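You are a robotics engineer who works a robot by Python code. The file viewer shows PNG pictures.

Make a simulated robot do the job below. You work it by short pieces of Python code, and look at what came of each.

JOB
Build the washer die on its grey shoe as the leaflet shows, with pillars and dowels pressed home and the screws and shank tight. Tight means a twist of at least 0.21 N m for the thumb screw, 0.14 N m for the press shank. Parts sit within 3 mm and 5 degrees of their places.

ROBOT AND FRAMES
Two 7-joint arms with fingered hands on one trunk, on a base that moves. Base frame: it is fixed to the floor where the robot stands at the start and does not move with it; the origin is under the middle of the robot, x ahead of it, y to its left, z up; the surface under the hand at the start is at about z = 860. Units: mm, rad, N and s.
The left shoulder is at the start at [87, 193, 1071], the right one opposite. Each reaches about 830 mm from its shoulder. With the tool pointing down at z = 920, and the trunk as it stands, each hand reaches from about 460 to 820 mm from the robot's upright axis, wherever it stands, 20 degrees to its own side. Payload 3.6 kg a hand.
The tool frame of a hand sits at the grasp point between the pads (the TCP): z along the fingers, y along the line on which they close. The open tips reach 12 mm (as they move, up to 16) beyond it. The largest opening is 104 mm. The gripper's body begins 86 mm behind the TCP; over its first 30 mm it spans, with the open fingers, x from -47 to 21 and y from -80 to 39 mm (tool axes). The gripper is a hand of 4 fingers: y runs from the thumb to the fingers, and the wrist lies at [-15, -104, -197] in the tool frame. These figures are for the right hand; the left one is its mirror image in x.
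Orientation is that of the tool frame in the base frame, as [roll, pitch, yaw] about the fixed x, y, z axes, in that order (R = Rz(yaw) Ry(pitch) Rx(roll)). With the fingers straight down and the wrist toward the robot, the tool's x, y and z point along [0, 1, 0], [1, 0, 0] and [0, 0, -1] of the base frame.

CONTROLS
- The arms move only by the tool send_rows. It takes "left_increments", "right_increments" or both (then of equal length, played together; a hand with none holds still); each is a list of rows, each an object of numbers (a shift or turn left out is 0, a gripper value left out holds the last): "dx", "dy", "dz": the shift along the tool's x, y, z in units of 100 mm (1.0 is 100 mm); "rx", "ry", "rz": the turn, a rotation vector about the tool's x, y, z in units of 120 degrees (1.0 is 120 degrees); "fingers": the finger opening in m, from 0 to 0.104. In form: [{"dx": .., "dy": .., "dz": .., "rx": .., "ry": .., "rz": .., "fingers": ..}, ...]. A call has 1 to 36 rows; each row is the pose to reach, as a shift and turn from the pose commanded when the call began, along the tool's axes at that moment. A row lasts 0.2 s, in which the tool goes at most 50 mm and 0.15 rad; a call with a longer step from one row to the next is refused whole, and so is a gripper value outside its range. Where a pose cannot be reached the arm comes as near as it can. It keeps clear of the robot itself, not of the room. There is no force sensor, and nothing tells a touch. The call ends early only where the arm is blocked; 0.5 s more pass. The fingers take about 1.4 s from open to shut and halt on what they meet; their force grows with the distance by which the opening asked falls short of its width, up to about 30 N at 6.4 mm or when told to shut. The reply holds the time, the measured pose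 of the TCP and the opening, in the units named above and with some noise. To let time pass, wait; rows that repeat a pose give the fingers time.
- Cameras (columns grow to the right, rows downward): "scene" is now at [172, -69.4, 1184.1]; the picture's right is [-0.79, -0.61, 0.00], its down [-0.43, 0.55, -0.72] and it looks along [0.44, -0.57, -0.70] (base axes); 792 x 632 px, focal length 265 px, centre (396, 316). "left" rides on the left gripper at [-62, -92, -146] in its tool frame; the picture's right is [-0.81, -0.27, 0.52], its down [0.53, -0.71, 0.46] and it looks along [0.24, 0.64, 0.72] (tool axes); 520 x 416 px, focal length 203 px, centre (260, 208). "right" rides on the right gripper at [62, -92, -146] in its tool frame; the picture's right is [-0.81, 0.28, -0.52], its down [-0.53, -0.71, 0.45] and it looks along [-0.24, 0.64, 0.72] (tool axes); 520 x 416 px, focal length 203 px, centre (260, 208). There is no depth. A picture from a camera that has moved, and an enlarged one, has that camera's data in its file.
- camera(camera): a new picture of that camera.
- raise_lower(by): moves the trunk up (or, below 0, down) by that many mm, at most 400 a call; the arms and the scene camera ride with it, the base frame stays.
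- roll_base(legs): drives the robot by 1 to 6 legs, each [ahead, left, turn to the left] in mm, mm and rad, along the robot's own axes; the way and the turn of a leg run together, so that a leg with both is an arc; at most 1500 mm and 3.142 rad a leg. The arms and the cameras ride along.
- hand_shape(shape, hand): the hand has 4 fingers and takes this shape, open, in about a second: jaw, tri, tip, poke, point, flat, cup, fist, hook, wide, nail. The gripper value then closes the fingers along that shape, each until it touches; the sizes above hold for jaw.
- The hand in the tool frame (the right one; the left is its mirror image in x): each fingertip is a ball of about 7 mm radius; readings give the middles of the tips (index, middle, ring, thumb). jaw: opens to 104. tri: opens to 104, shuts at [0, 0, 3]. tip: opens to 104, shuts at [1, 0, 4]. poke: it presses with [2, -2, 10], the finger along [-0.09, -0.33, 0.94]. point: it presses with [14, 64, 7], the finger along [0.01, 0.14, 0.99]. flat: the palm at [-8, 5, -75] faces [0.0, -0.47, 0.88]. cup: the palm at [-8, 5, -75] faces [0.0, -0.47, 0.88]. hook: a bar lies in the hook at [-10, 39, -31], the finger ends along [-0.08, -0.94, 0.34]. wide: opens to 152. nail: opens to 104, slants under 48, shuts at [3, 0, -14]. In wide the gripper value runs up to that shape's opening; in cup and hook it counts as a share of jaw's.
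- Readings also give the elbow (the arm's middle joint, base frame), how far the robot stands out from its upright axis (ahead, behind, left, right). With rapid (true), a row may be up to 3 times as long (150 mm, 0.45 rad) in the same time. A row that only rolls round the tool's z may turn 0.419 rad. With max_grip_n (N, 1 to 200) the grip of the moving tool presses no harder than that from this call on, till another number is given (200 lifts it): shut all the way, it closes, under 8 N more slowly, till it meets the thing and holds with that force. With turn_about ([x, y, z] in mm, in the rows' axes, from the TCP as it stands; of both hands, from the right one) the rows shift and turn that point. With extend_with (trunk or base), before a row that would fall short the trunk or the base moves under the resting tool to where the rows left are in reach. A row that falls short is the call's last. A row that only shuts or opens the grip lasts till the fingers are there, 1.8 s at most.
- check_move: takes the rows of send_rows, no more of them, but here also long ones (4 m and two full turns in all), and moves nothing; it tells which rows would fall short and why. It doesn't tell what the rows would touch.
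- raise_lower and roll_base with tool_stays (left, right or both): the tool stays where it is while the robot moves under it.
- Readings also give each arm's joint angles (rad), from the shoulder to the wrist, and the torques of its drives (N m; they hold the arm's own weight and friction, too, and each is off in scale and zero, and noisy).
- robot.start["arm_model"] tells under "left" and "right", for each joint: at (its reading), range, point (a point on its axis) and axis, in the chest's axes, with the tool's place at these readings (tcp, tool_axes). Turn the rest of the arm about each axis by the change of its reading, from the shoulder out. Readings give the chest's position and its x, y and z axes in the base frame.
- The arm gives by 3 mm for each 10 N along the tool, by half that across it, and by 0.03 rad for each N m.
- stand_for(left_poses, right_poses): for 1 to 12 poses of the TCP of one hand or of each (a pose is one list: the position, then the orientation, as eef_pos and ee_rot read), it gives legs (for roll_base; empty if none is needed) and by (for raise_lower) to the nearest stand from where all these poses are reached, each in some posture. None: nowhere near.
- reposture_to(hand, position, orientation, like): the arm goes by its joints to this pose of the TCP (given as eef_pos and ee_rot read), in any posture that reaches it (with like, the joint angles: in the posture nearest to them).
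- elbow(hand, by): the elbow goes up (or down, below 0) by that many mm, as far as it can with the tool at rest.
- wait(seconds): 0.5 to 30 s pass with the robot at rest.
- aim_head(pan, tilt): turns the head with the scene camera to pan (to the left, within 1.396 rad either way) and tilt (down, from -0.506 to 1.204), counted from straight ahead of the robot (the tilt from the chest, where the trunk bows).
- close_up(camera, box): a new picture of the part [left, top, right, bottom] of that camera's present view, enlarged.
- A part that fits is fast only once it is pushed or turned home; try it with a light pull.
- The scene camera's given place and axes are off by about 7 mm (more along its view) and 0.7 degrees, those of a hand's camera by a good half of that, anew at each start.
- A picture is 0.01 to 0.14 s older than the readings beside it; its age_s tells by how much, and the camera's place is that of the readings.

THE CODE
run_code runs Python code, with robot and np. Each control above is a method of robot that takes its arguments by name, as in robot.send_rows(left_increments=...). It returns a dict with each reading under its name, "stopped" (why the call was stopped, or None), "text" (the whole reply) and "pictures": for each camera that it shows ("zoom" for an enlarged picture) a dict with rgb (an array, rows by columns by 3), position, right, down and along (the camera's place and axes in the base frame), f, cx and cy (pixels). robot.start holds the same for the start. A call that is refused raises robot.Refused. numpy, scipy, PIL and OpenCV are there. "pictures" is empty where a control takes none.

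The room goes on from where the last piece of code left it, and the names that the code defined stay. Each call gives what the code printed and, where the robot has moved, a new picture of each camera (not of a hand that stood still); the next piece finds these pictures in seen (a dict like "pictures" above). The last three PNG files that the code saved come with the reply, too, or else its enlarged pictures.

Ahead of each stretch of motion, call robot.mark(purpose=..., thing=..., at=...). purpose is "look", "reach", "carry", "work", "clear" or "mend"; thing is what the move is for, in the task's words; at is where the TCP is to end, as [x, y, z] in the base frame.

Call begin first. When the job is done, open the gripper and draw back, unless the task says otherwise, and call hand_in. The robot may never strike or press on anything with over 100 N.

Request:
begin()

```text
The code runs in /workdir/runs/start0.
t: 0.0
left_eef_pos: [520.0, 209.8, 1069.3]
left_ee_rot: [-3.141, -0.001, 1.57]
left_gripper_width: 103.8
left_shape: jaw
left_fingertips: [[-6.0, 58.2, 2.5], [11.2, 59.1, 4.0], [27.9, 60.1, -0.3], [-0.4, -58.8, 2.1]]
left_joint angles: [2.084, 0.838, -0.757, 1.95, 1.199, -1.93, 0.848]
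left_joint torques: [12.45, 1.33, 4.97, -0.41, -0.49, 0.37, -0.06]
left_elbow: [310.5, 411.3, 1071.8]
right_eef_pos: [352.7, -440.4, 1108.7]
right_ee_rot: [3.141, 0.0, 1.571]
right_gripper_width: 103.4
right_shape: jaw
right_fingertips: [[5.5, 57.2, 3.3], [-10.9, 59.4, 4.3], [-28.2, 59.6, -0.1], [-0.3, -58.6, 1.5]]
right_joint angles: [1.868, 1.805, -0.48, 1.937, 1.803, -1.646, 0.251]
right_joint torques: [3.23, 3.99, 5.09, -2.1, -0.14, 0.62, 0.0]
right_elbow: [36.0, -499.7, 1111.2]
trunk travel left (down, up): [-300.0, 236.0]
robot x, y, heading: [1.8, 2.1, 0.006]
stands out: [597.0, 284.0, 489.0, 564.0]
chest position: [70.6, 0.4, 1082.0]
chest axes: [[0.8266, 0.0, -0.5628], [0.0, 1.0, 0.0], [0.5628, 0.0, 0.8266]]
head pan, tilt: [-0.909, 0.77]
at 0 s; pictures: scene, right, left
```

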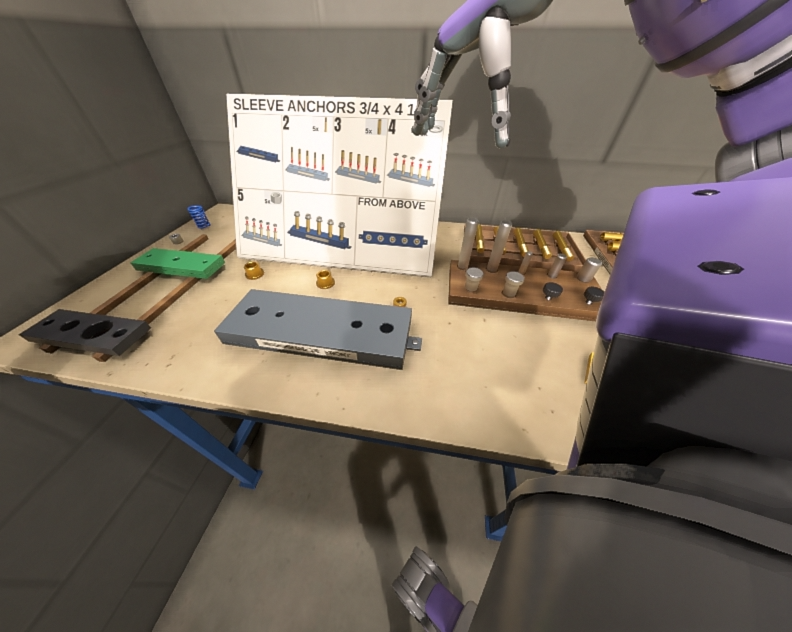

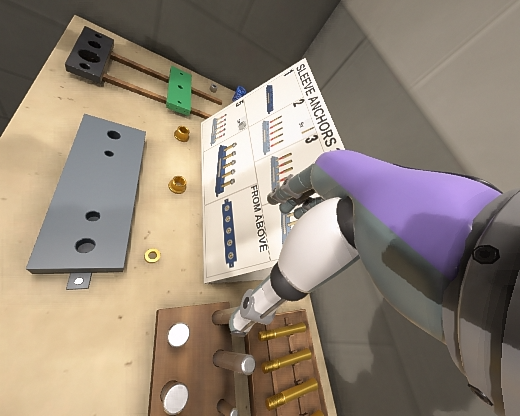

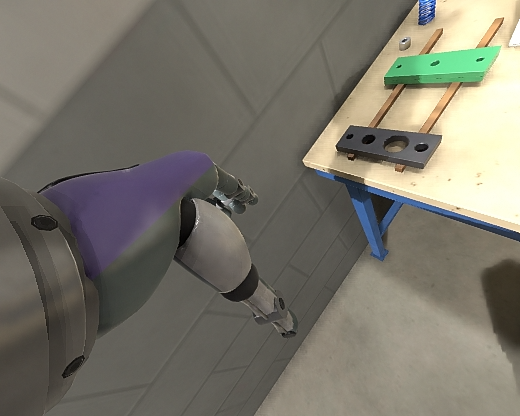

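```python
import json
print(robot.start.keys())
for k,v in robot.start.items():
    if k not in ('pictures','text'):
        print(k, v)
for c,p in robot.start['pictures'].items():
    print(c,{k:v for k,v in p.items() if k!='rgb'})
from PIL import Image
r=robot.close_up(camera='scene',box=[200,80,480,290])
Image.fromarray(r['pictures']['zoom']['rgb']).save('z1.png')
r=robot.close_up(camera='scene',box=[430,190,640,340])
Image.fromarray(r['pictures']['zoom']['rgb']).save('z2.png')
r=robot.close_up(camera='scene',box=[0,180,280,400])
Image.fromarray(r['pictures']['zoom']['rgb']).save('z3.png')
print(r['text'])
print({k:v for k,v in r['pictures']['zoom'].items() if k!='rgb'}, r['pictures']['zoom']['rgb'].shape)
```

```text
dict_keys(['stopped', 'text', 't', 'left_eef_pos', 'left_ee_rot', 'left_gripper_width', 'left_shape', 'left_fingertips', 'left_joint angles', 'left_joint torques', 'left_elbow', 'right_eef_pos', 'right_ee_rot', 'right_gripper_width', 'right_shape', 'right_fingertips', 'right_joint angles', 'right_joint torques', 'right_elbow', 'trunk travel left (down, up)', 'robot x, y, heading', 'stands out', 'chest position', 'chest axes', 'head pan, tilt', 'pictures', 'arm_model'])
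stopped None
t 0.0
left_eef_pos [520.0, 209.8, 1069.3]
left_ee_rot [-3.141, -0.001, 1.57]
left_gripper_width 103.8
left_shape jaw
left_fingertips [[-6.0, 58.2, 2.5], [11.2, 59.1, 4.0], [27.9, 60.1, -0.3], [-0.4, -58.8, 2.1]]
left_joint angles [2.084, 0.838, -0.757, 1.95, 1.199, -1.93, 0.848]
left_joint torques [12.45, 1.33, 4.97, -0.41, -0.49, 0.37, -0.06]
left_elbow [310.5, 411.3, 1071.8]
right_eef_pos [352.7, -440.4, 1108.7]
right_ee_rot [3.141, 0.0, 1.571]
right_gripper_width 103.4
right_shape jaw
right_fingertips [[5.5, 57.2, 3.3], [-10.9, 59.4, 4.3], [-28.2, 59.6, -0.1], [-0.3, -58.6, 1.5]]
right_joint angles [1.868, 1.805, -0.48, 1.937, 1.803, -1.646, 0.251]
right_joint torques [3.23, 3.99, 5.09, -2.1, -0.14, 0.62, 0.0]
right_elbow [36.0, -499.7, 1111.2]
trunk travel left (down, up) [-300.0, 236.0]
robot x, y, heading [1.8, 2.1, 0.006]
stands out [597.0, 284.0, 489.0, 564.0]
chest position [70.6, 0.4, 1082.0]
chest axes [[0.8266, 0.0, -0.5628], [0.0, 1.0, 0.0], [0.5628, 0.0, 0.8266]]
head pan, tilt [-0.909, 0.77]
arm_model {'left': {'at': [2.08427, 0.83723, -0.75712, 1.94936, 1.19887, -1.93051, 0.84858], 'range': [[-1.15192, 2.96706], [-0.40143, 2.56563], [-2.56563, 2.56563], [0.03491, 2.51327], [-2.86234, 2.86234], [-2.00713, 2.00713], [-3.00197, 3.00197]], 'point': [[20.0, 124.6, 0.0], [20.0, 192.6, 0.0], [74.6, 262.1, 30.8], [204.5, 411.0, 128.4], [208.9, 361.5, 211.3], [182.6, 224.0, 348.3], [234.6, 224.0, 330.6]], 'axis': [[0.0, -1.0, 0.0], [-0.4912, 0.0, 0.8711], [-0.5832, -0.7428, -0.3288], [0.8076, -0.4866, -0.3331], [0.1343, 0.7018, -0.6996], [-0.2414, -0.6616, -0.71], [-0.9468, 0.0003, 0.3217]], 'slides': [False, False, False, False, False, False, False], 'tcp': [379.9, 208.9, 244.0], 'tool_axes': [[0.0001, 1.0, -0.0008], [0.8267, 0.0004, 0.5626], [0.5626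, -0.0007, -0.8267]]}, 'right': {'at': [1.8668, 1.80397, -0.48084, 1.93732, 1.80293, -1.64585, 0.2515], 'range': [[-1.15192, 2.96706], [-0.40143, 2.56563], [-2.56563, 2.56563], [0.03491, 2.51327], [-2.86234, 2.86234], [-2.00713, 2.00713], [-3.00197, 3.00197]], 'point': [[20.0, -124.6, 0.0], [20.0, -192.6, 0.0], [-0.7, -283.7, -6.3], [-43.9, -499.3, 7.5], [-26.1, -504.0, 102.4], [20.8, -455.2, 286.2], [72.9, -455.2, 268.5]], 'axis': [[0.0, -1.0, 0.0], [0.2918, 0.0, -0.9565], [-0.221, -0.9729, -0.0674], [-0.96, 0.2049, 0.1907], [0.2395, 0.2489, 0.9385], [0.08, -0.9684, 0.2364], [0.9469, -0.0003, -0.3215]], 'slides': [False, False, False, False, False, False, False], 'tcp': [218.1, -440.3, 181.9], 'tool_axes': [[0.0, 1.0, -0.0008], [0.8267, 0.0004, 0.5627], [0.5627, -0.0007, -0.8267]]}}
scene {'position': array([ 172. ,  -69.4, 1184.1]), 'right': array([-0.7896, -0.6136,  0.    ]), 'down': array([-0.4271,  0.5495, -0.7181]), 'along': array([ 0.4406, -0.567 , -0.6959]), 'f': 265.4, 'cx': 396.0, 'cy': 316.0, 'age_s': 0.033}
right {'position': array([ 261.2, -377.5, 1255.6]), 'right': array([ 0.2759, -0.8093,  0.5186]), 'down': array([-0.7129, -0.5341, -0.4545]), 'along': array([ 0.6448, -0.2443, -0.7243]), 'f': 203.4, 'cx': 260.0, 'cy': 208.0, 'age_s': 0.045}
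left {'position': array([ 430. ,  146.6, 1215.6]), 'right': array([-0.2745, -0.8116, -0.5159]), 'down': array([-0.7138,  0.5314, -0.4561]), 'along': array([ 0.6443,  0.2431, -0.7251]), 'f': 203.4, 'cx': 260.0, 'cy': 208.0, 'age_s': 0.055}
2.83 times; it has an f, cx and cy of its own
{'position': array([ 172. ,  -69.4, 1184.1]), 'right': array([-0.7896, -0.6136,  0.    ]), 'down': array([-0.4271,  0.5495, -0.7181]), 'along': array([ 0.4406, -0.567 , -0.6959]), 'f': 750.7, 'cx': 1120.1, 'cy': 389.5, 'age_s': 0.033} (632, 792, 3)
at 0 s; pictures: z1.png, z2.png, z3.png
```

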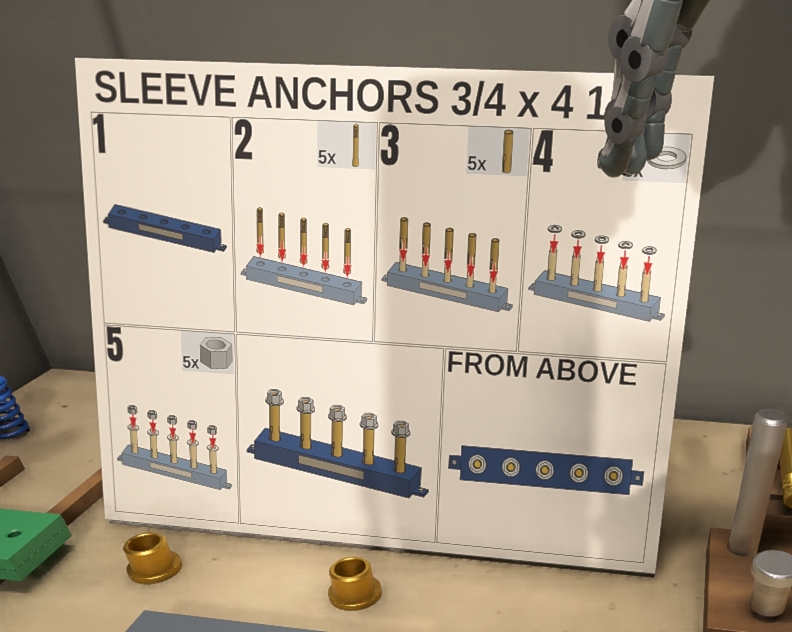

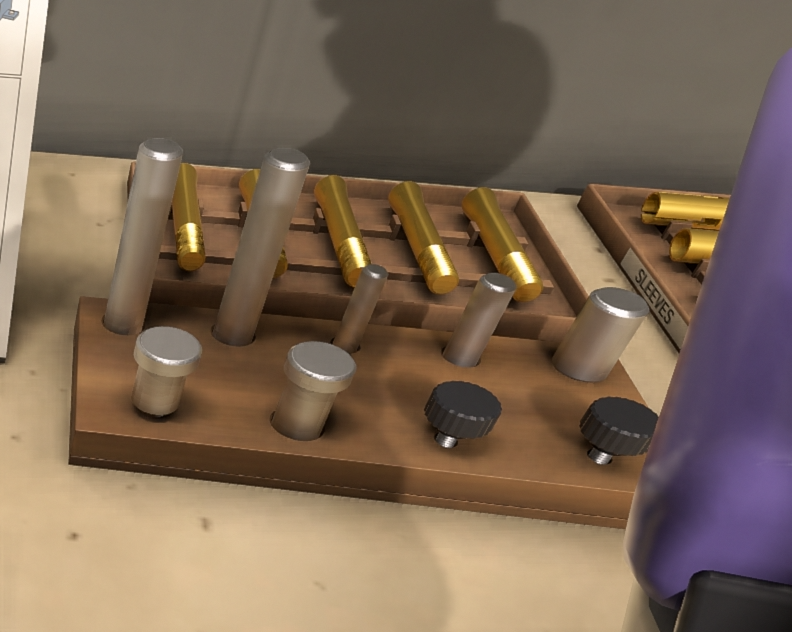

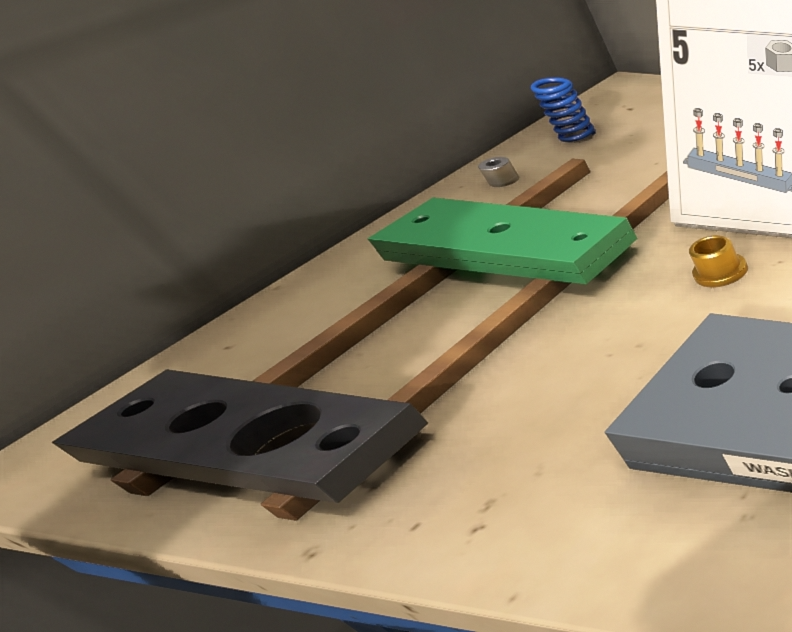

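```python
def ray(p,u,v):
    d=np.array(p['along'])+np.array(p['right'])*(u-p['cx'])/p['f']+np.array(p['down'])*(v-p['cy'])/p['f']
    return np.array(p['position'],float),d/np.linalg.norm(d)
def onz(p,u,v,z):
    o,d=ray(p,u,v); return o+d*(z-o[2])/d[2]
def proj(p,X):
    d=np.array(X,float)-np.array(p['position'])
    z=d@np.array(p['along'])
    return np.array([p['cx']+p['f']*(d@np.array(p['right']))/z,p['cy']+p['f']*(d@np.array(p['down']))/z])
def tri(obs):
    A=np.zeros((3,3));b=np.zeros(3)
    for p,u,v in obs:
        o,d=ray(p,u,v);M=np.eye(3)-np.outer(d,d);A+=M;b+=M@o
    X=np.linalg.solve(A,b)
    return X,[np.round(proj(p,X)-[u,v],1).tolist() for p,u,v in obs]
np.set_printoptions(precision=1,suppress=True,linewidth=150)
S0=robot.start['pictures']['scene'];R0=robot.start['pictures']['right'];L0=robot.start['pictures']['left']
for n,(u,v) in dict(frontL=(0,370),frontmid=(300,421),frontR=(565,465),backL=(219,204),back=(560,227),shoeFL=(224,343),shoeFR=(403,368),leafL=(238,257),leafR=(432,276),rackFL=(449,303),rackFR=(597,319)).items():
    print(n,onz(S0,u,v,860))
print(tri([(S0,400,301),(R0,152,255)]))
print(tri([(S0,386,328),(R0,85,245)]))
print(tri([(S0,251,311),(R0,114,134)]))
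r=robot.close_up(camera='scene',box=[200,260,440,400])
Image.fromarray(r['pictures']['zoom']['rgb']).save('z1.png')
r=robot.close_up(camera='right',box=[0,0,260,208])
Image.fromarray(r['pictures']['zoom']['rgb']).save('z2.png')
r=robot.close_up(camera='right',box=[0,208,340,416])
Image.fromarray(r['pictures']['zoom']['rgb']).save('z3.png')
```

```text
frontL [761.6 107.8 860. ]
frontmid [ 356.3 -111.6  860. ]
frontR [  82.9 -260.9  860. ]
backL [1118.6 -390.9  860. ]
back [ 240.3 -874.5  860. ]
shoeFL [ 555.1 -117.2  860. ]
shoeFR [ 302.2 -253.6  860. ]
leafL [ 779.8 -265.1  860. ]
leafR [ 391.4 -473.7  860. ]
rackFL [ 321.  -420.8  860. ]
rackFR [  97.3 -541.5  860. ]
(array([ 379.8, -354.7,  876.7]), [[2.2, 0.9], [0.6, -2.5]])
(array([ 344.7, -274.2,  897.6]), [[2.7, 1.2], [1.1, -3.1]])
(array([ 536. , -171.3,  898.1]), [[1.9, 1.1], [0.2, -1.7]])
at 0 s; pictures: z1.png, z2.png, z3.png
```

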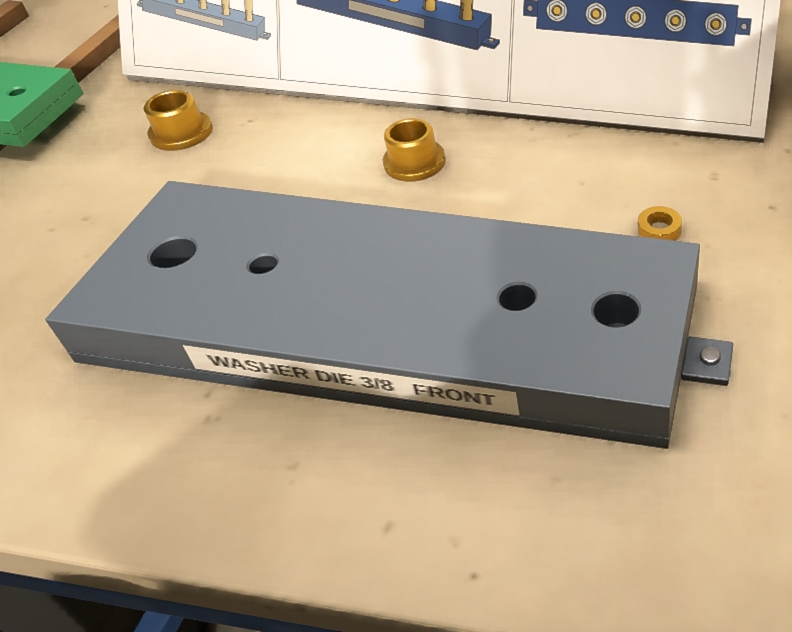

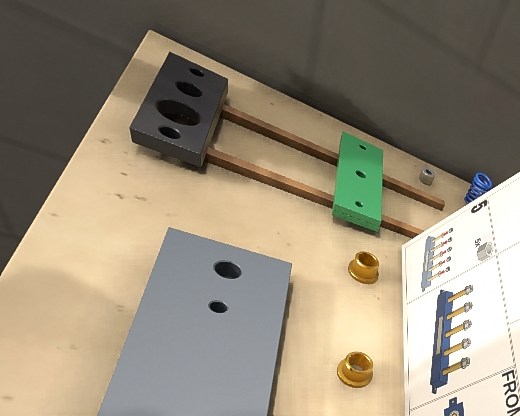

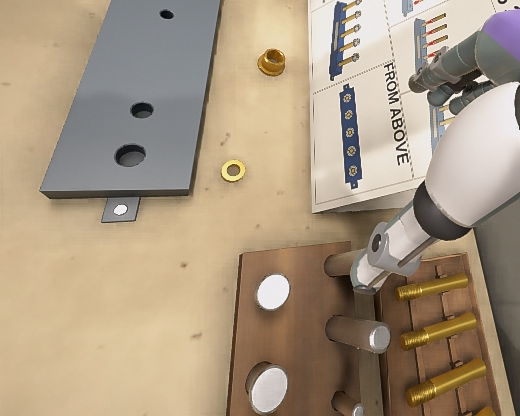

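```python
print(tri([(S0,227,94),(R0,306,58)]))
print(onz(S0,420,575,100),onz(S0,420,575,50))
robot.mark(purpose='look',thing='washer die leaflet',at=[352.7,-440.4,1108.7])
r=robot.aim_head(pan=-1.396,tilt=0.45)
print(r['text'])
```

```text
(array([ 829.5, -392. , 1133.2]), [[1.2, 1.8], [0.6, -1.5]])
[ 135.1 -136.3  100. ] [ 133.3 -139.4   50. ]
t: 1.3
left_eef_pos: [520.0, 209.8, 1069.3]
left_ee_rot: [-3.141, -0.001, 1.57]
left_gripper_width: 103.8
left_shape: jaw
left_fingertips: [[-6.0, 58.2, 2.5], [11.2, 59.1, 4.0], [27.9, 60.1, -0.3], [-0.4, -58.8, 2.1]]
left_joint angles: [2.084, 0.838, -0.757, 1.95, 1.199, -1.93, 0.848]
left_joint torques: [12.2, 1.26, 5.0, -0.25, -0.5, 0.39, -0.06]
left_elbow: [310.5, 411.3, 1071.8]
right_eef_pos: [352.7, -440.4, 1108.7]
right_ee_rot: [3.141, 0.0, 1.571]
right_gripper_width: 103.4
right_shape: jaw
right_fingertips: [[5.5, 57.2, 3.3], [-10.9, 59.4, 4.3], [-28.2, 59.6, -0.1], [-0.3, -58.6, 1.5]]
right_joint angles: [1.868, 1.805, -0.48, 1.937, 1.803, -1.646, 0.251]
right_joint torques: [3.3, 4.11, 5.15, -2.2, -0.12, 0.61, 0.02]
right_elbow: [36.0, -499.7, 1111.2]
trunk travel left (down, up): [-300.0, 236.0]
robot x, y, heading: [1.8, 2.1, 0.006]
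stands out: [597.0, 284.0, 489.0, 564.0]
chest position: [70.6, 0.4, 1082.0]
chest axes: [[0.8266, 0.0, -0.5628], [0.0, 1.0, 0.0], [0.5628, 0.0, 0.8266]]
head pan, tilt: [-1.396, 0.45]
at 1 s; pictures: scene
```

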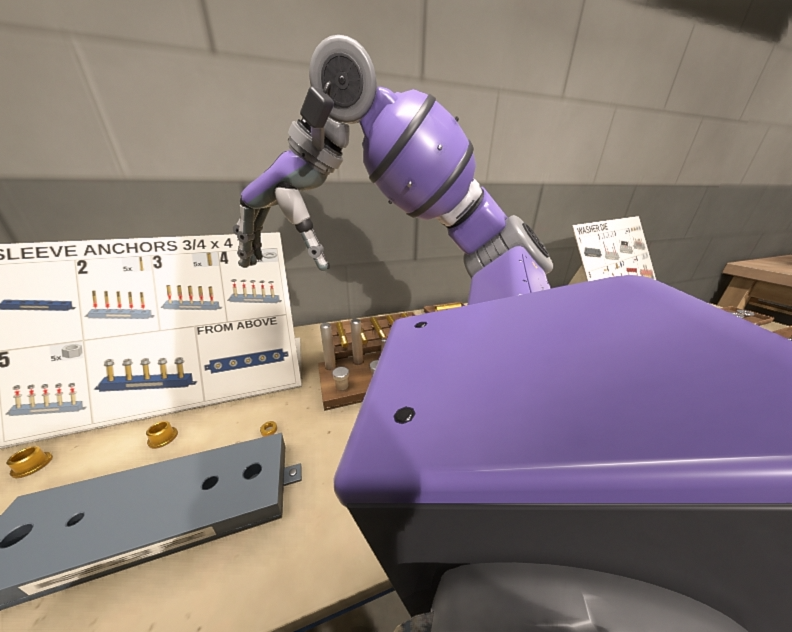

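```python
S1=seen['scene']
print({k:v for k,v in S1.items() if k!='rgb'})
def zoom(cam,box,name):
    r=robot.close_up(camera=cam,box=[int(b) for b in box])
    p=r['pictures']['zoom'];Image.fromarray(p['rgb']).save(name);return p
Z=zoom('scene',[555,205,675,301],'z1.png')
Z=zoom('scene',[660,230,792,350],'z2.png')
for uv in [(574,225),(638,216)]:
    print(onz(S1,*uv,1133), ray(S1,*uv))
```

```text
{'position': array([ 135.3,  -97.7, 1214.3]), 'right': array([-1. , -0.2,  0. ]), 'down': array([-0.1,  0.4, -0.9]), 'along': array([ 0.2, -0.9, -0.4]), 'f': 265.4, 'cx': 396.0, 'cy': 316.0, 'age_s': 0.049}
[-172.6 -839.9 1133. ] (array([ 135.3,  -97.7, 1214.3]), array([-0.4, -0.9, -0.1]))
[ -471.  -1125.4  1133. ] (array([ 135.3,  -97.7, 1214.3]), array([-0.5, -0.9, -0.1]))
at 1 s; pictures: z1.png, z2.png
```

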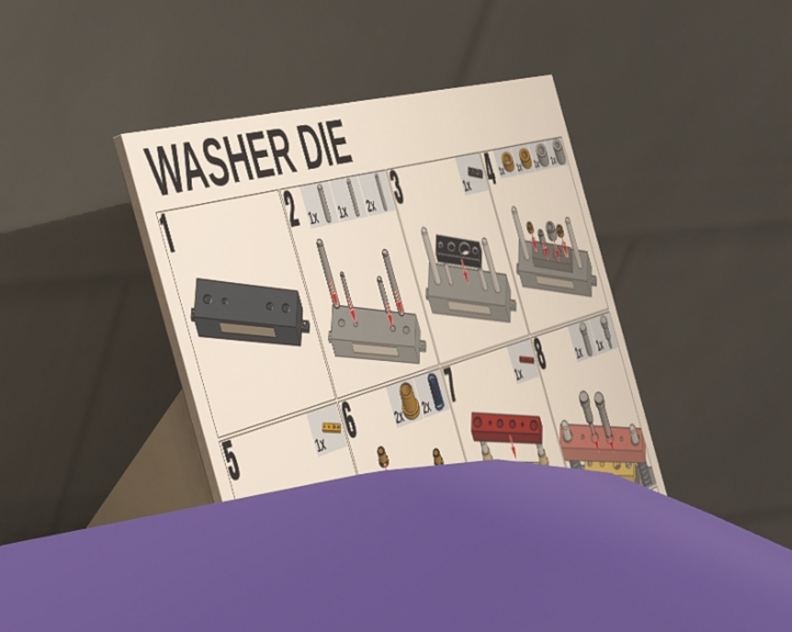

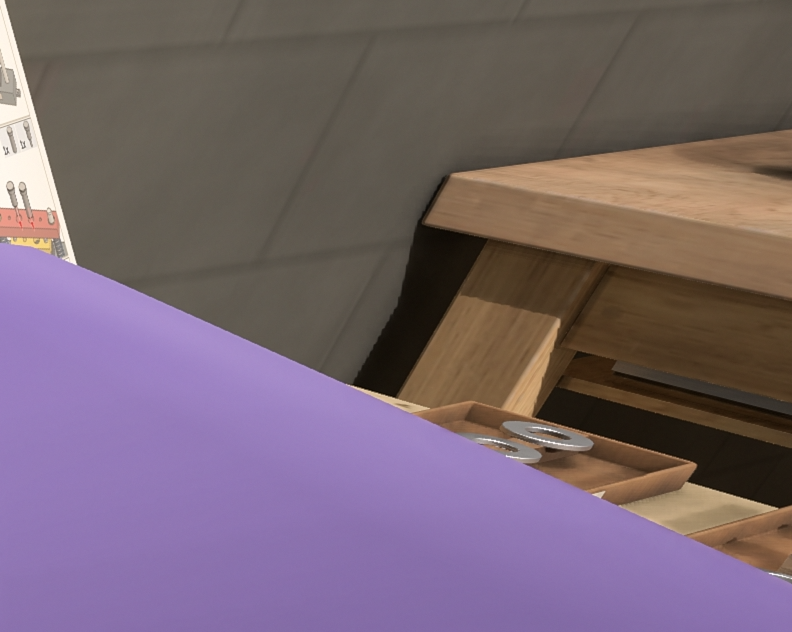

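```python
np.set_printoptions(precision=3,suppress=True,linewidth=150)
robot.mark(purpose='look',thing='free floor beside the robot',at=[352.7,-440.4,1108.7])
r=robot.aim_head(pan=1.396,tilt=0.6)
print(r['head pan, tilt'])
```

```text
[1.396, 0.599]
at 4 s; pictures: scene
```

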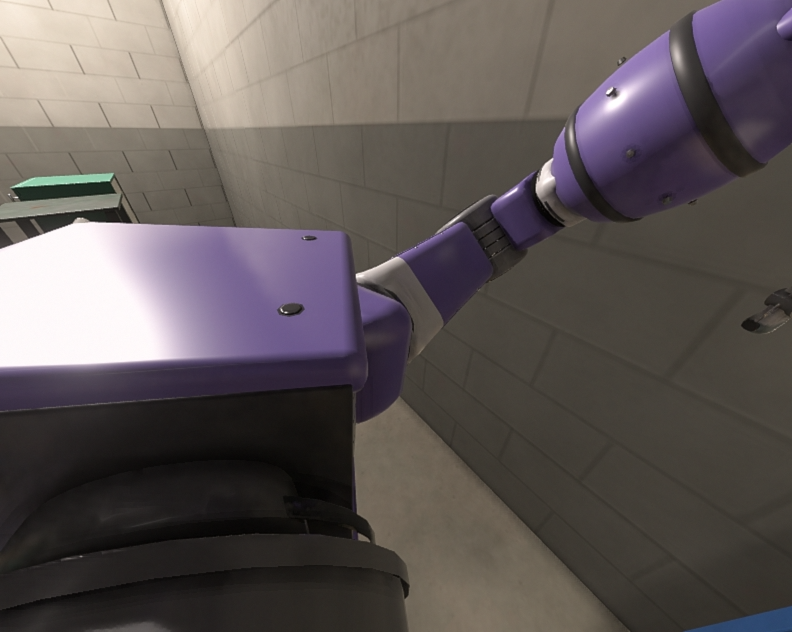

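```python
S2=seen['scene']
nb=np.array([0.477,-0.879,0]);lb=np.array([0.879,0.477,0])
for uv in [(400,400),(630,630)]:
    X=onz(S2,*uv,0);print(X,X@nb,X@lb)
def arc_leg(cur,goal):
    th=goal[2]-cur[2]
    c,s=np.cos(cur[2]),np.sin(cur[2])
    d=np.array([[c,s],[-s,c]])@(np.array(goal[:2])-np.array(cur[:2]))
    if abs(th)<1e-3: return [float(d[0]),float(d[1]),float(th)]
    V=np.array([[np.sin(th),-(1-np.cos(th))],[1-np.cos(th),np.sin(th)]])/th
    v=np.linalg.solve(V,d);return [float(v[0]),float(v[1]),float(th)]
g=-150*nb+50*lb
leg=arc_leg(r['robot x, y, heading'],[g[0],g[1],-1.073]);print(g,leg)
robot.mark(purpose='reach',thing='stand facing the bench at the grey shoe',at=[-246,-365,1108])
r=robot.roll_base(legs=[leg])
print(r['text'])
robot.mark(purpose='look',thing='washer die leaflet',at=r['right_eef_pos'])
r=robot.aim_head(pan=-0.65,tilt=0.0)
```

```text
[ 320.388 1017.423    0.   ] -741.4894666301931 766.9316651206657
[832.236  96.298   0.   ] 312.3304386097883 777.469660478713
[-27.6 155.7   0. ] [-108.62068347187072, 123.19293266521662, -1.079]
t: 7.6
left_eef_pos: [406.7, -198.7, 1069.3]
left_ee_rot: [3.141, 0.003, 0.51]
left_gripper_width: 103.8
left_shape: jaw
left_fingertips: [[-6.0, 58.2, 2.5], [11.2, 59.1, 4.0], [27.9, 60.1, -0.3], [-0.4, -58.8, 2.1]]
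left_joint angles: [2.084, 0.838, -0.757, 1.95, 1.199, -1.93, 0.848]
left_joint torques: [12.09, 1.61, 5.01, -0.32, -0.48, 0.38, -0.05]
left_elbow: [478.8, 83.8, 1073.5]
right_eef_pos: [-241.4, -367.7, 1109.5]
right_ee_rot: [3.141, 0.0, 0.512]
right_gripper_width: 103.4
right_shape: jaw
right_fingertips: [[5.5, 57.2, 3.3], [-10.9, 59.4, 4.3], [-28.2, 59.6, -0.1], [-0.3, -58.6, 1.5]]
right_joint angles: [1.868, 1.805, -0.48, 1.937, 1.803, -1.646, 0.251]
right_joint torques: [2.81, 3.46, 5.14, -2.21, -0.14, 0.62, 0.01]
right_elbow: [-448.5, -123.0, 1115.6]
trunk travel left (down, up): [-300.0, 236.0]
robot x, y, heading: [-30.8, 153.9, -1.059]
stands out: [597.0, 284.0, 489.0, 564.0]
chest position: [4.3, 93.9, 1081.7]
chest axes: [[0.4045, -0.721, -0.5627], [0.8721, 0.4893, 0.0], [0.2753, -0.4907, 0.8267]]
head pan, tilt: [1.396, 0.599]
at 10 s; pictures: scene, right, left
```

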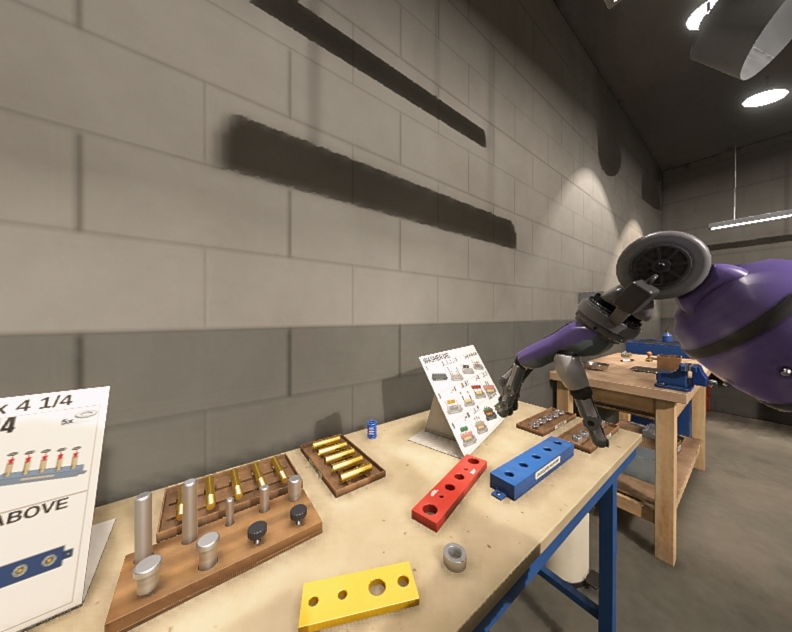

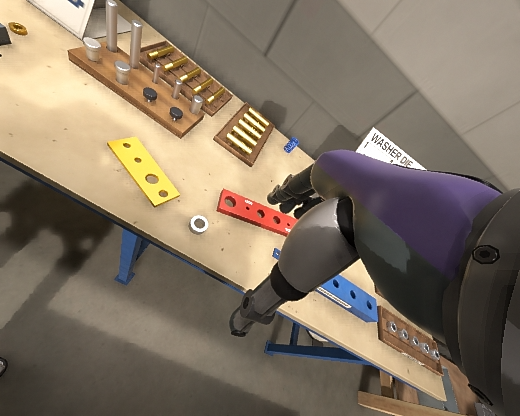

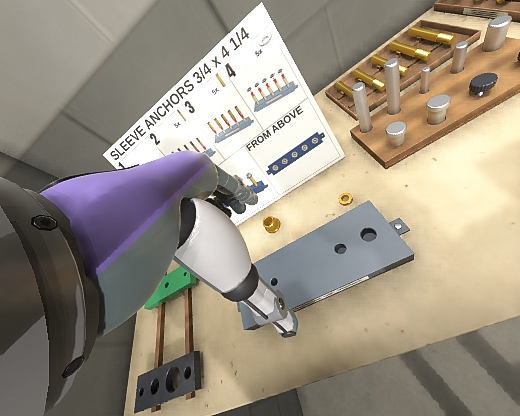

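```python
S3=seen['scene'];R3=seen['right'];L3=seen['left']
print({k:v for k,v in S3.items() if k!='rgb'})
Z1=zoom('scene',[395,340,540,456],'z1.png')
Z2=zoom('scene',[415,340,505,412],'z2.png')
Z3=zoom('scene',[430,390,520,462],'z3.png')
print(Z1['f'],Z2['f'])
```

```text
{'position': array([  13.9,  -45. , 1259.6]), 'right': array([-0.99 ,  0.139,  0.   ]), 'down': array([-0.   , -0.001, -1.   ]), 'along': array([-0.139, -0.99 ,  0.001]), 'f': 265.4, 'cx': 396.0, 'cy': 316.0, 'age_s': 0.051}
1446.0 2329.7
at 10 s; pictures: z1.png, z2.png, z3.png
```

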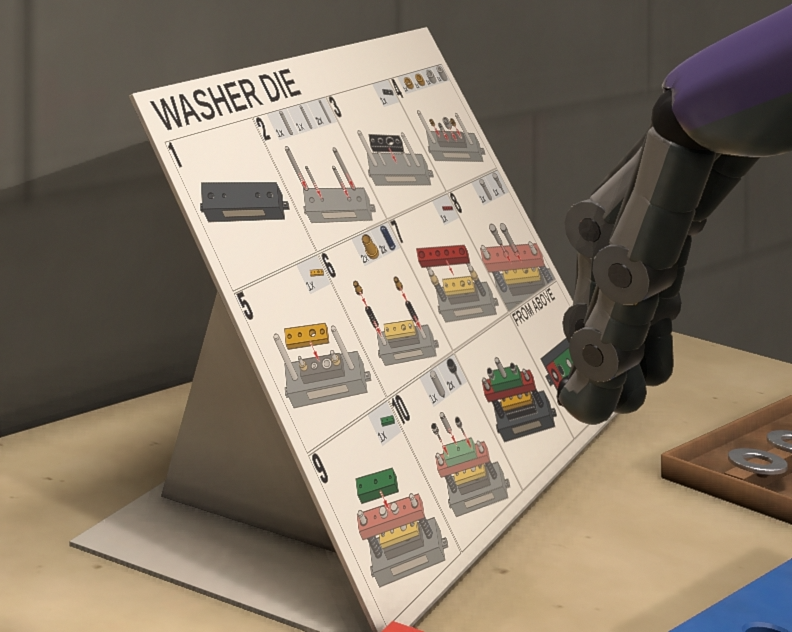

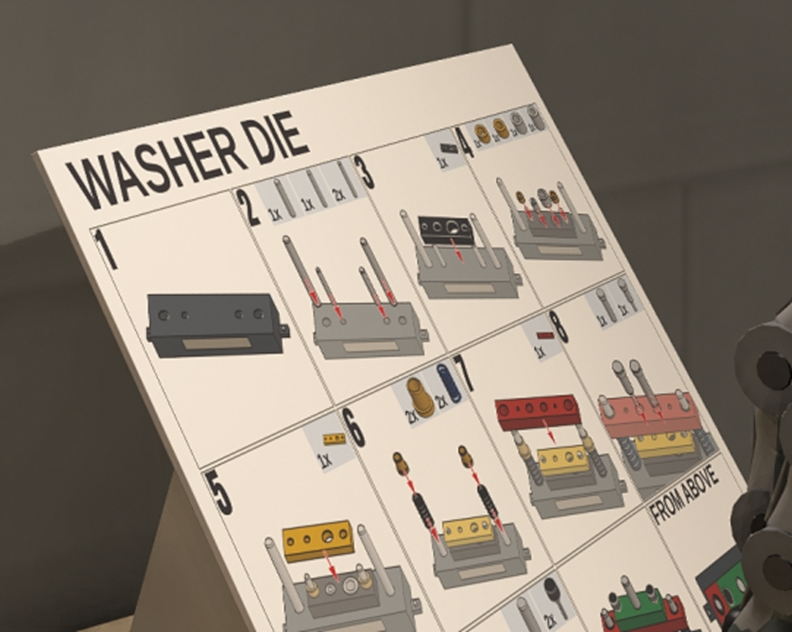

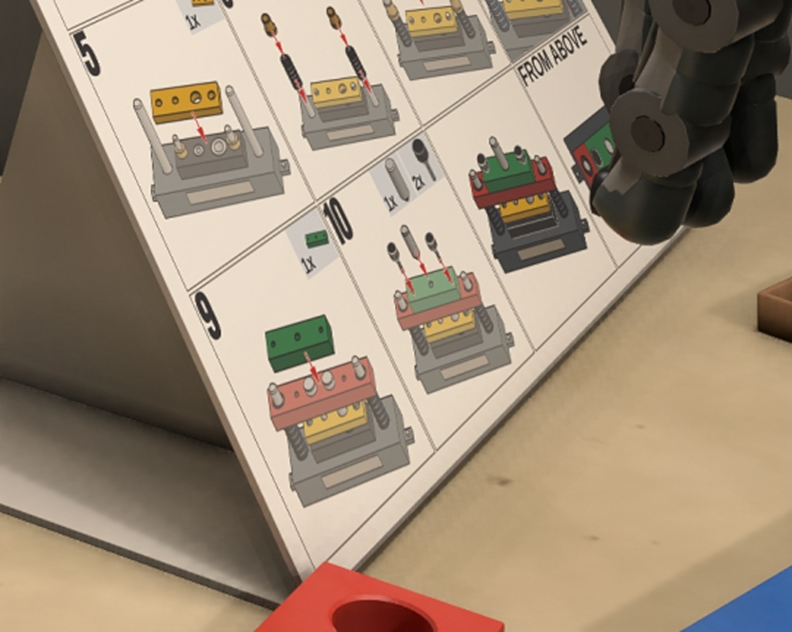

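```python
import cv2
def full(p,u,v,base):
    # zoom pixel -> base picture pixel
    return np.array([base['cx']+(u-p['cx'])*base['f']/p['f'], base['cy']+(v-p['cy'])*base['f']/p['f']])
Zl=zoom('scene',[400,345,535,453],'z0.png')
src=np.float32([full(Z1,*uv,S3) for uv in [(135,93),(428,27),(620,418),(385,632)]])
src=np.float32([[Zl['cx']+(s[0]-S3['cx'])*Zl['f']/S3['f'],Zl['cy']+(s[1]-S3['cy'])*Zl['f']/S3['f']] for s in src])
H=cv2.getPerspectiveTransform(src,np.float32([[0,0],[1600,0],[1600,1300],[0,1300]]))
im=cv2.warpPerspective(Zl['rgb'],H,(1600,1300),flags=cv2.INTER_CUBIC)
Image.fromarray(im).save('leaf.png')
robot.mark(purpose='look',thing='parts on the bench',at=r['right_eef_pos'])
Za=zoom('scene',[280,470,500,632],'z1.png')
Zb=zoom('scene',[90,440,340,632],'z2.png')
Image.fromarray(im).save('leaf.png')
```

```text
at 10 s; pictures: z1.png, z2.png, leaf.png
```

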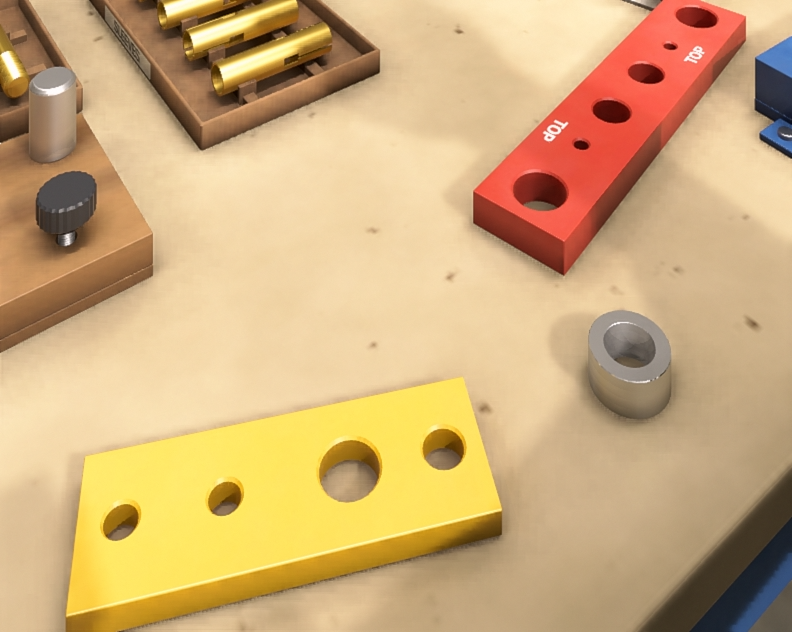

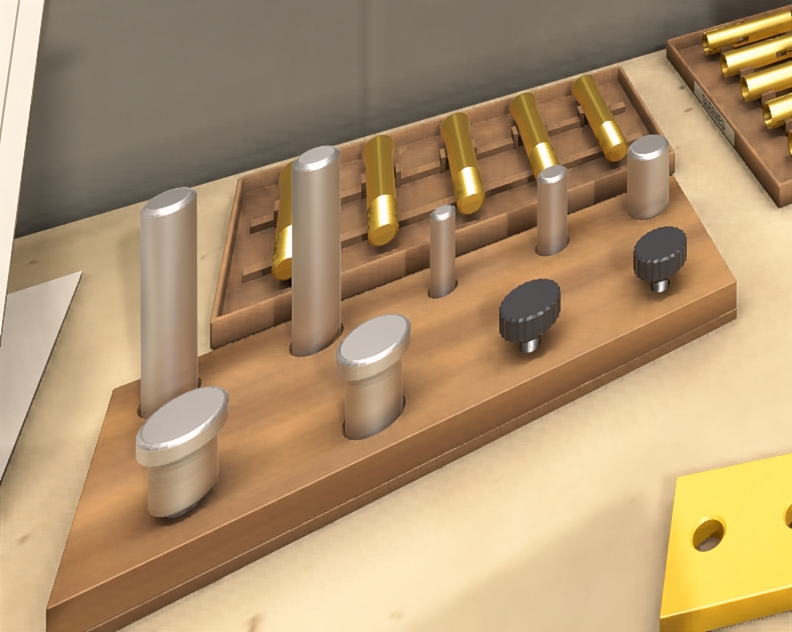

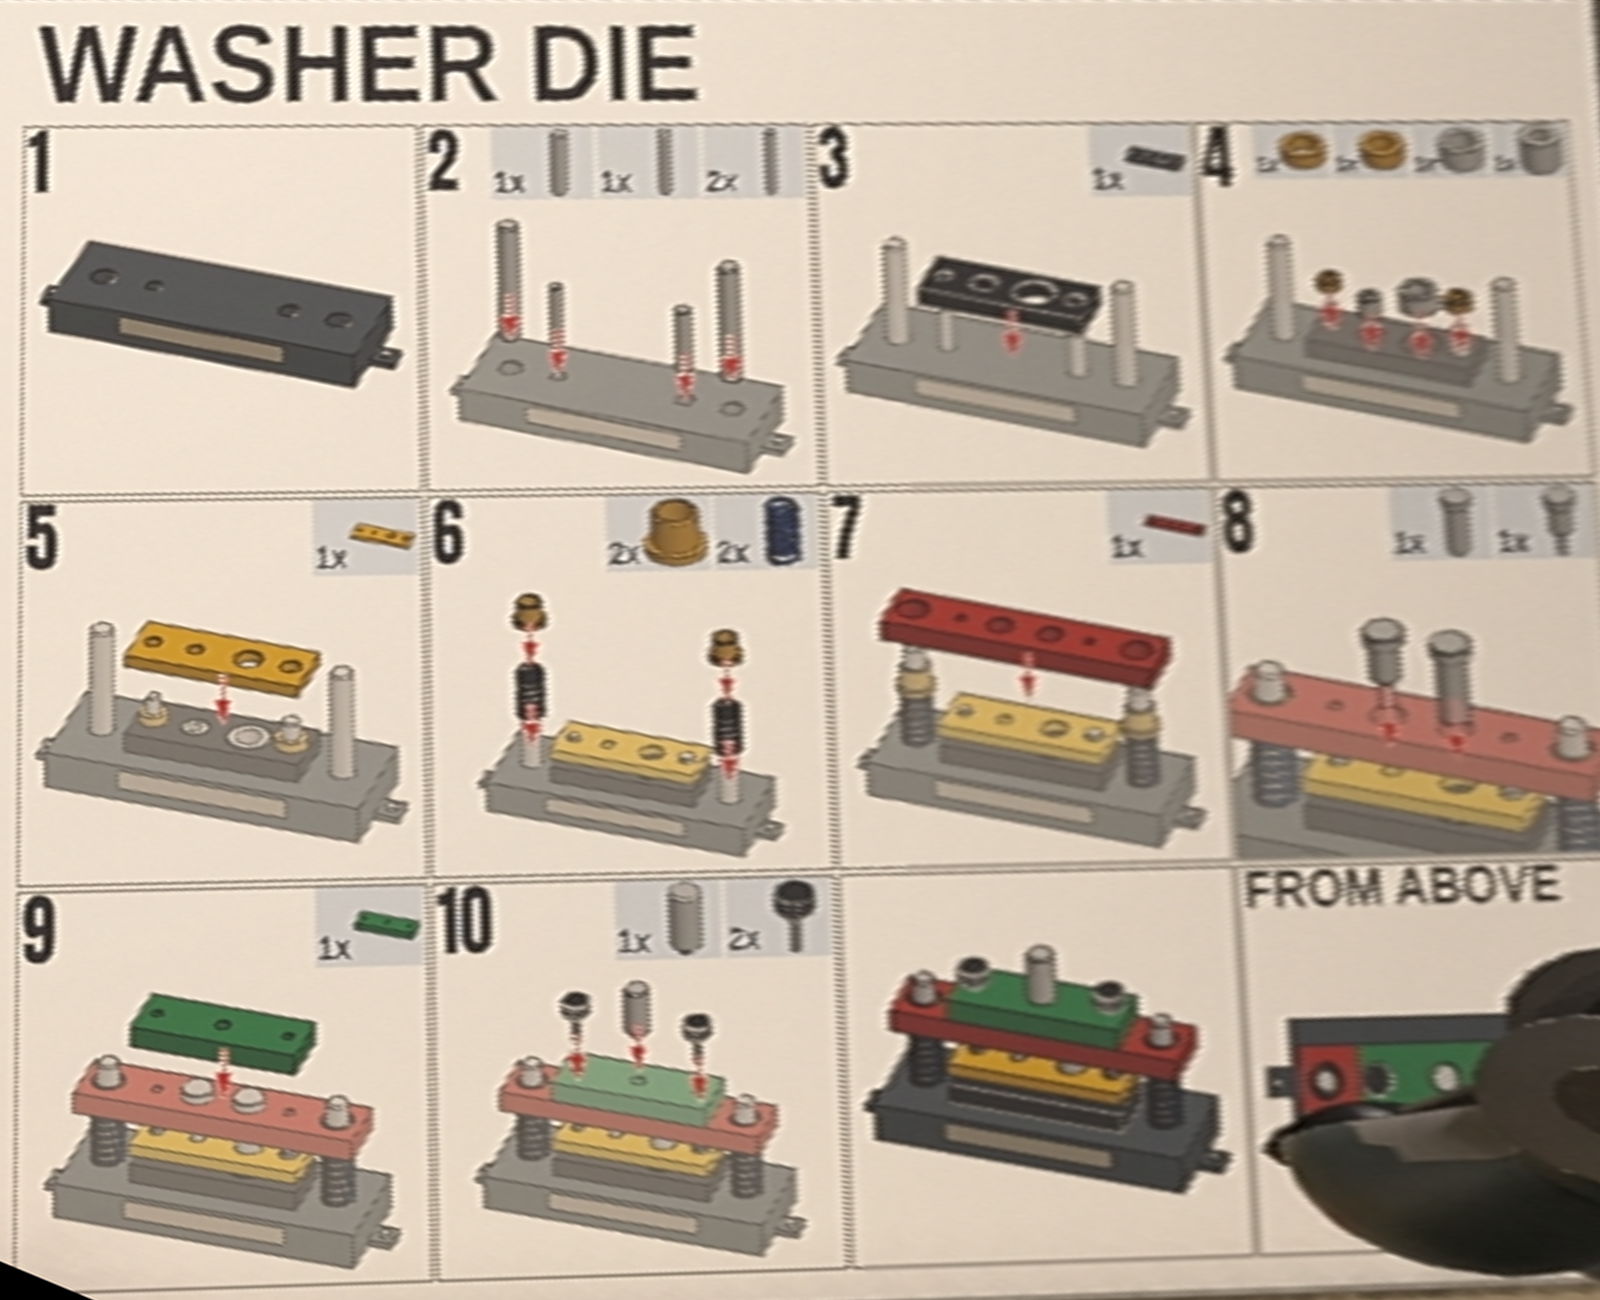

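```python
robot.mark(purpose='look',thing='grey shoe and the rack of pins',at=r['right_eef_pos'])
r=robot.aim_head(pan=0.1,tilt=0.65)
S4=seen['scene'] if False else r['pictures'].get('scene')
print(r['text'])
```

```text
t: 11.4
left_eef_pos: [406.7, -198.9, 1069.2]
left_ee_rot: [3.141, 0.003, 0.51]
left_gripper_width: 103.8
left_shape: jaw
left_fingertips: [[-6.0, 58.2, 2.5], [11.2, 59.1, 4.0], [27.9, 60.1, -0.3], [-0.4, -58.8, 2.1]]
left_joint angles: [2.084, 0.838, -0.757, 1.95, 1.199, -1.93, 0.848]
left_joint torques: [12.4, 0.96, 4.92, -0.4, -0.47, 0.39, -0.08]
left_elbow: [478.8, 83.8, 1073.5]
right_eef_pos: [-241.5, -367.7, 1109.3]
right_ee_rot: [3.141, 0.0, 0.512]
right_gripper_width: 103.4
right_shape: jaw
right_fingertips: [[5.5, 57.2, 3.3], [-10.9, 59.4, 4.3], [-28.2, 59.6, -0.1], [-0.3, -58.6, 1.5]]
right_joint angles: [1.868, 1.805, -0.48, 1.937, 1.803, -1.646, 0.251]
right_joint torques: [3.14, 3.91, 5.11, -2.07, -0.13, 0.64, 0.01]
right_elbow: [-448.5, -123.0, 1115.6]
trunk travel left (down, up): [-300.0, 236.0]
robot x, y, heading: [-30.7, 154.0, -1.059]
stands out: [597.0, 284.0, 489.0, 564.0]
chest position: [4.3, 93.8, 1081.7]
chest axes: [[0.4042, -0.721, -0.5628], [0.8723, 0.489, 0.0], [0.2752, -0.4909, 0.8266]]
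head pan, tilt: [0.099, 0.649]
at 11 s; pictures: scene
```

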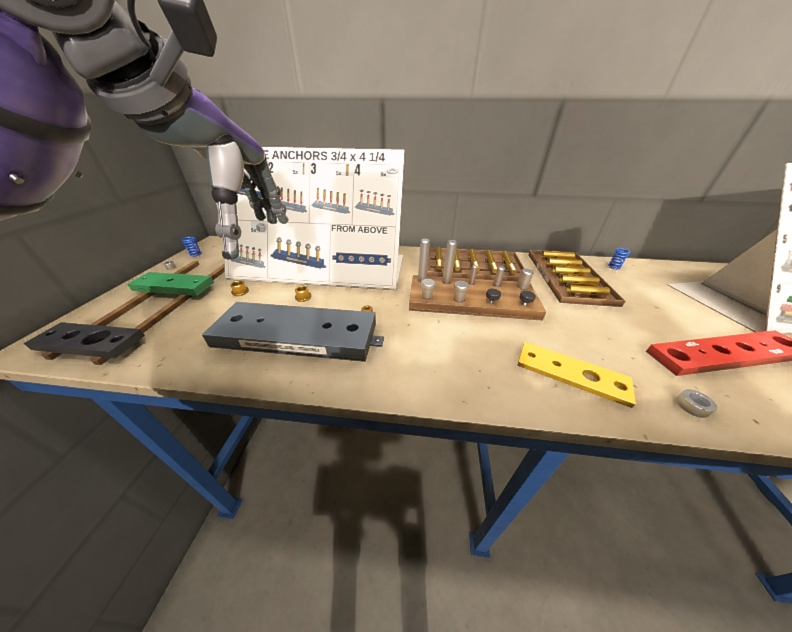

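```python
S4=seen['scene']
print({k:v for k,v in S4.items() if k!='rgb'})
Za=zoom('scene',[0,200,260,408],'z1.png')
Zb=zoom('scene',[520,200,792,420],'z2.png')
Zc=zoom('scene',[350,215,560,383],'z3.png')
```

```text
{'position': array([  81.1,  -24.3, 1195.1]), 'right': array([-0.819, -0.574,  0.   ]), 'down': array([-0.346,  0.495, -0.797]), 'along': array([ 0.457, -0.653, -0.604]), 'f': 265.4, 'cx': 396.0, 'cy': 316.0, 'age_s': 0.045}
at 11 s; pictures: z1.png, z2.png, z3.png
```

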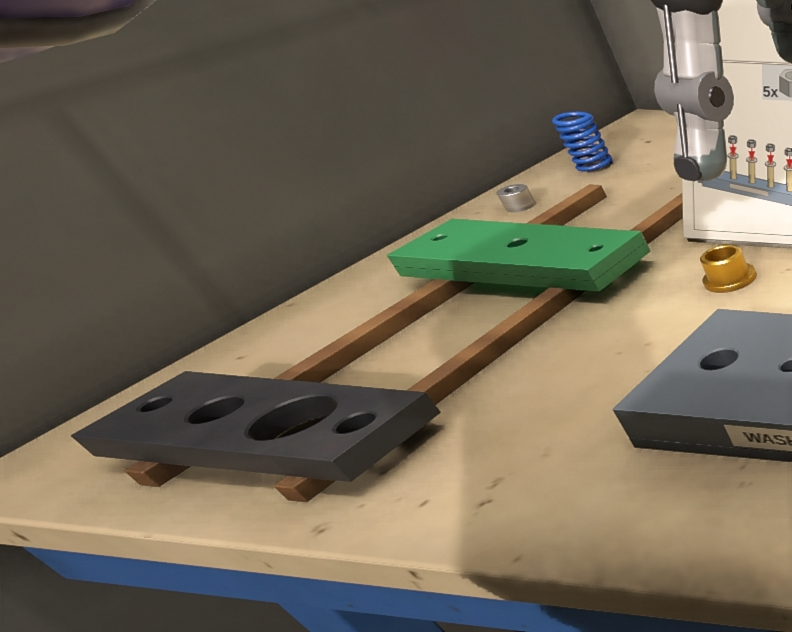

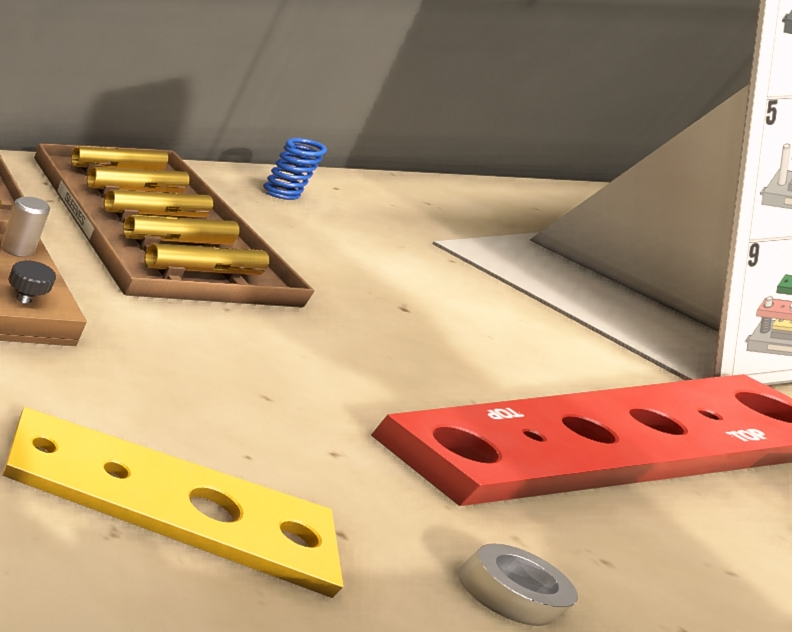

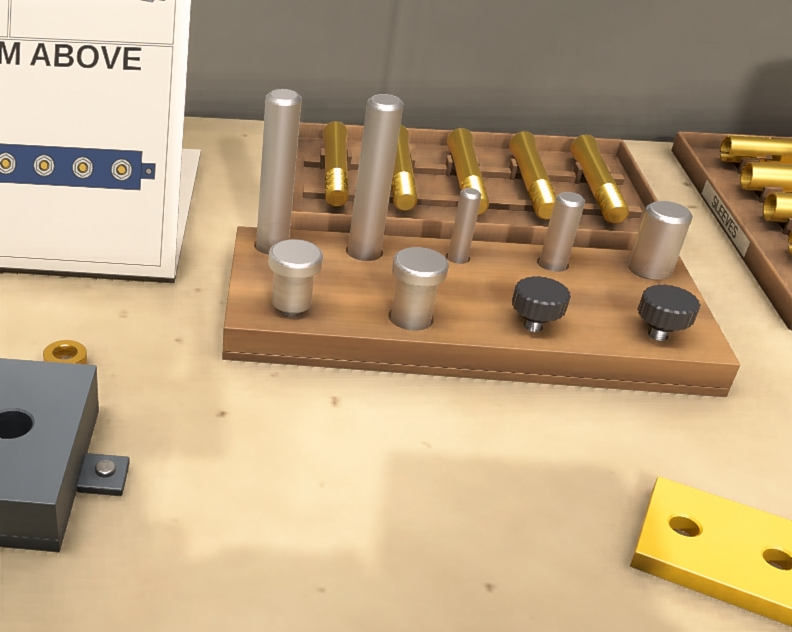

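```python
Za=zoom('left',[100,230,330,416],'z1.png')
Zb=zoom('right',[230,220,480,416],'z2.png')
Zc=zoom('right',[120,20,330,190],'z3.png')
```

```text
at 11 s; pictures: z1.png, z2.png, z3.png
```

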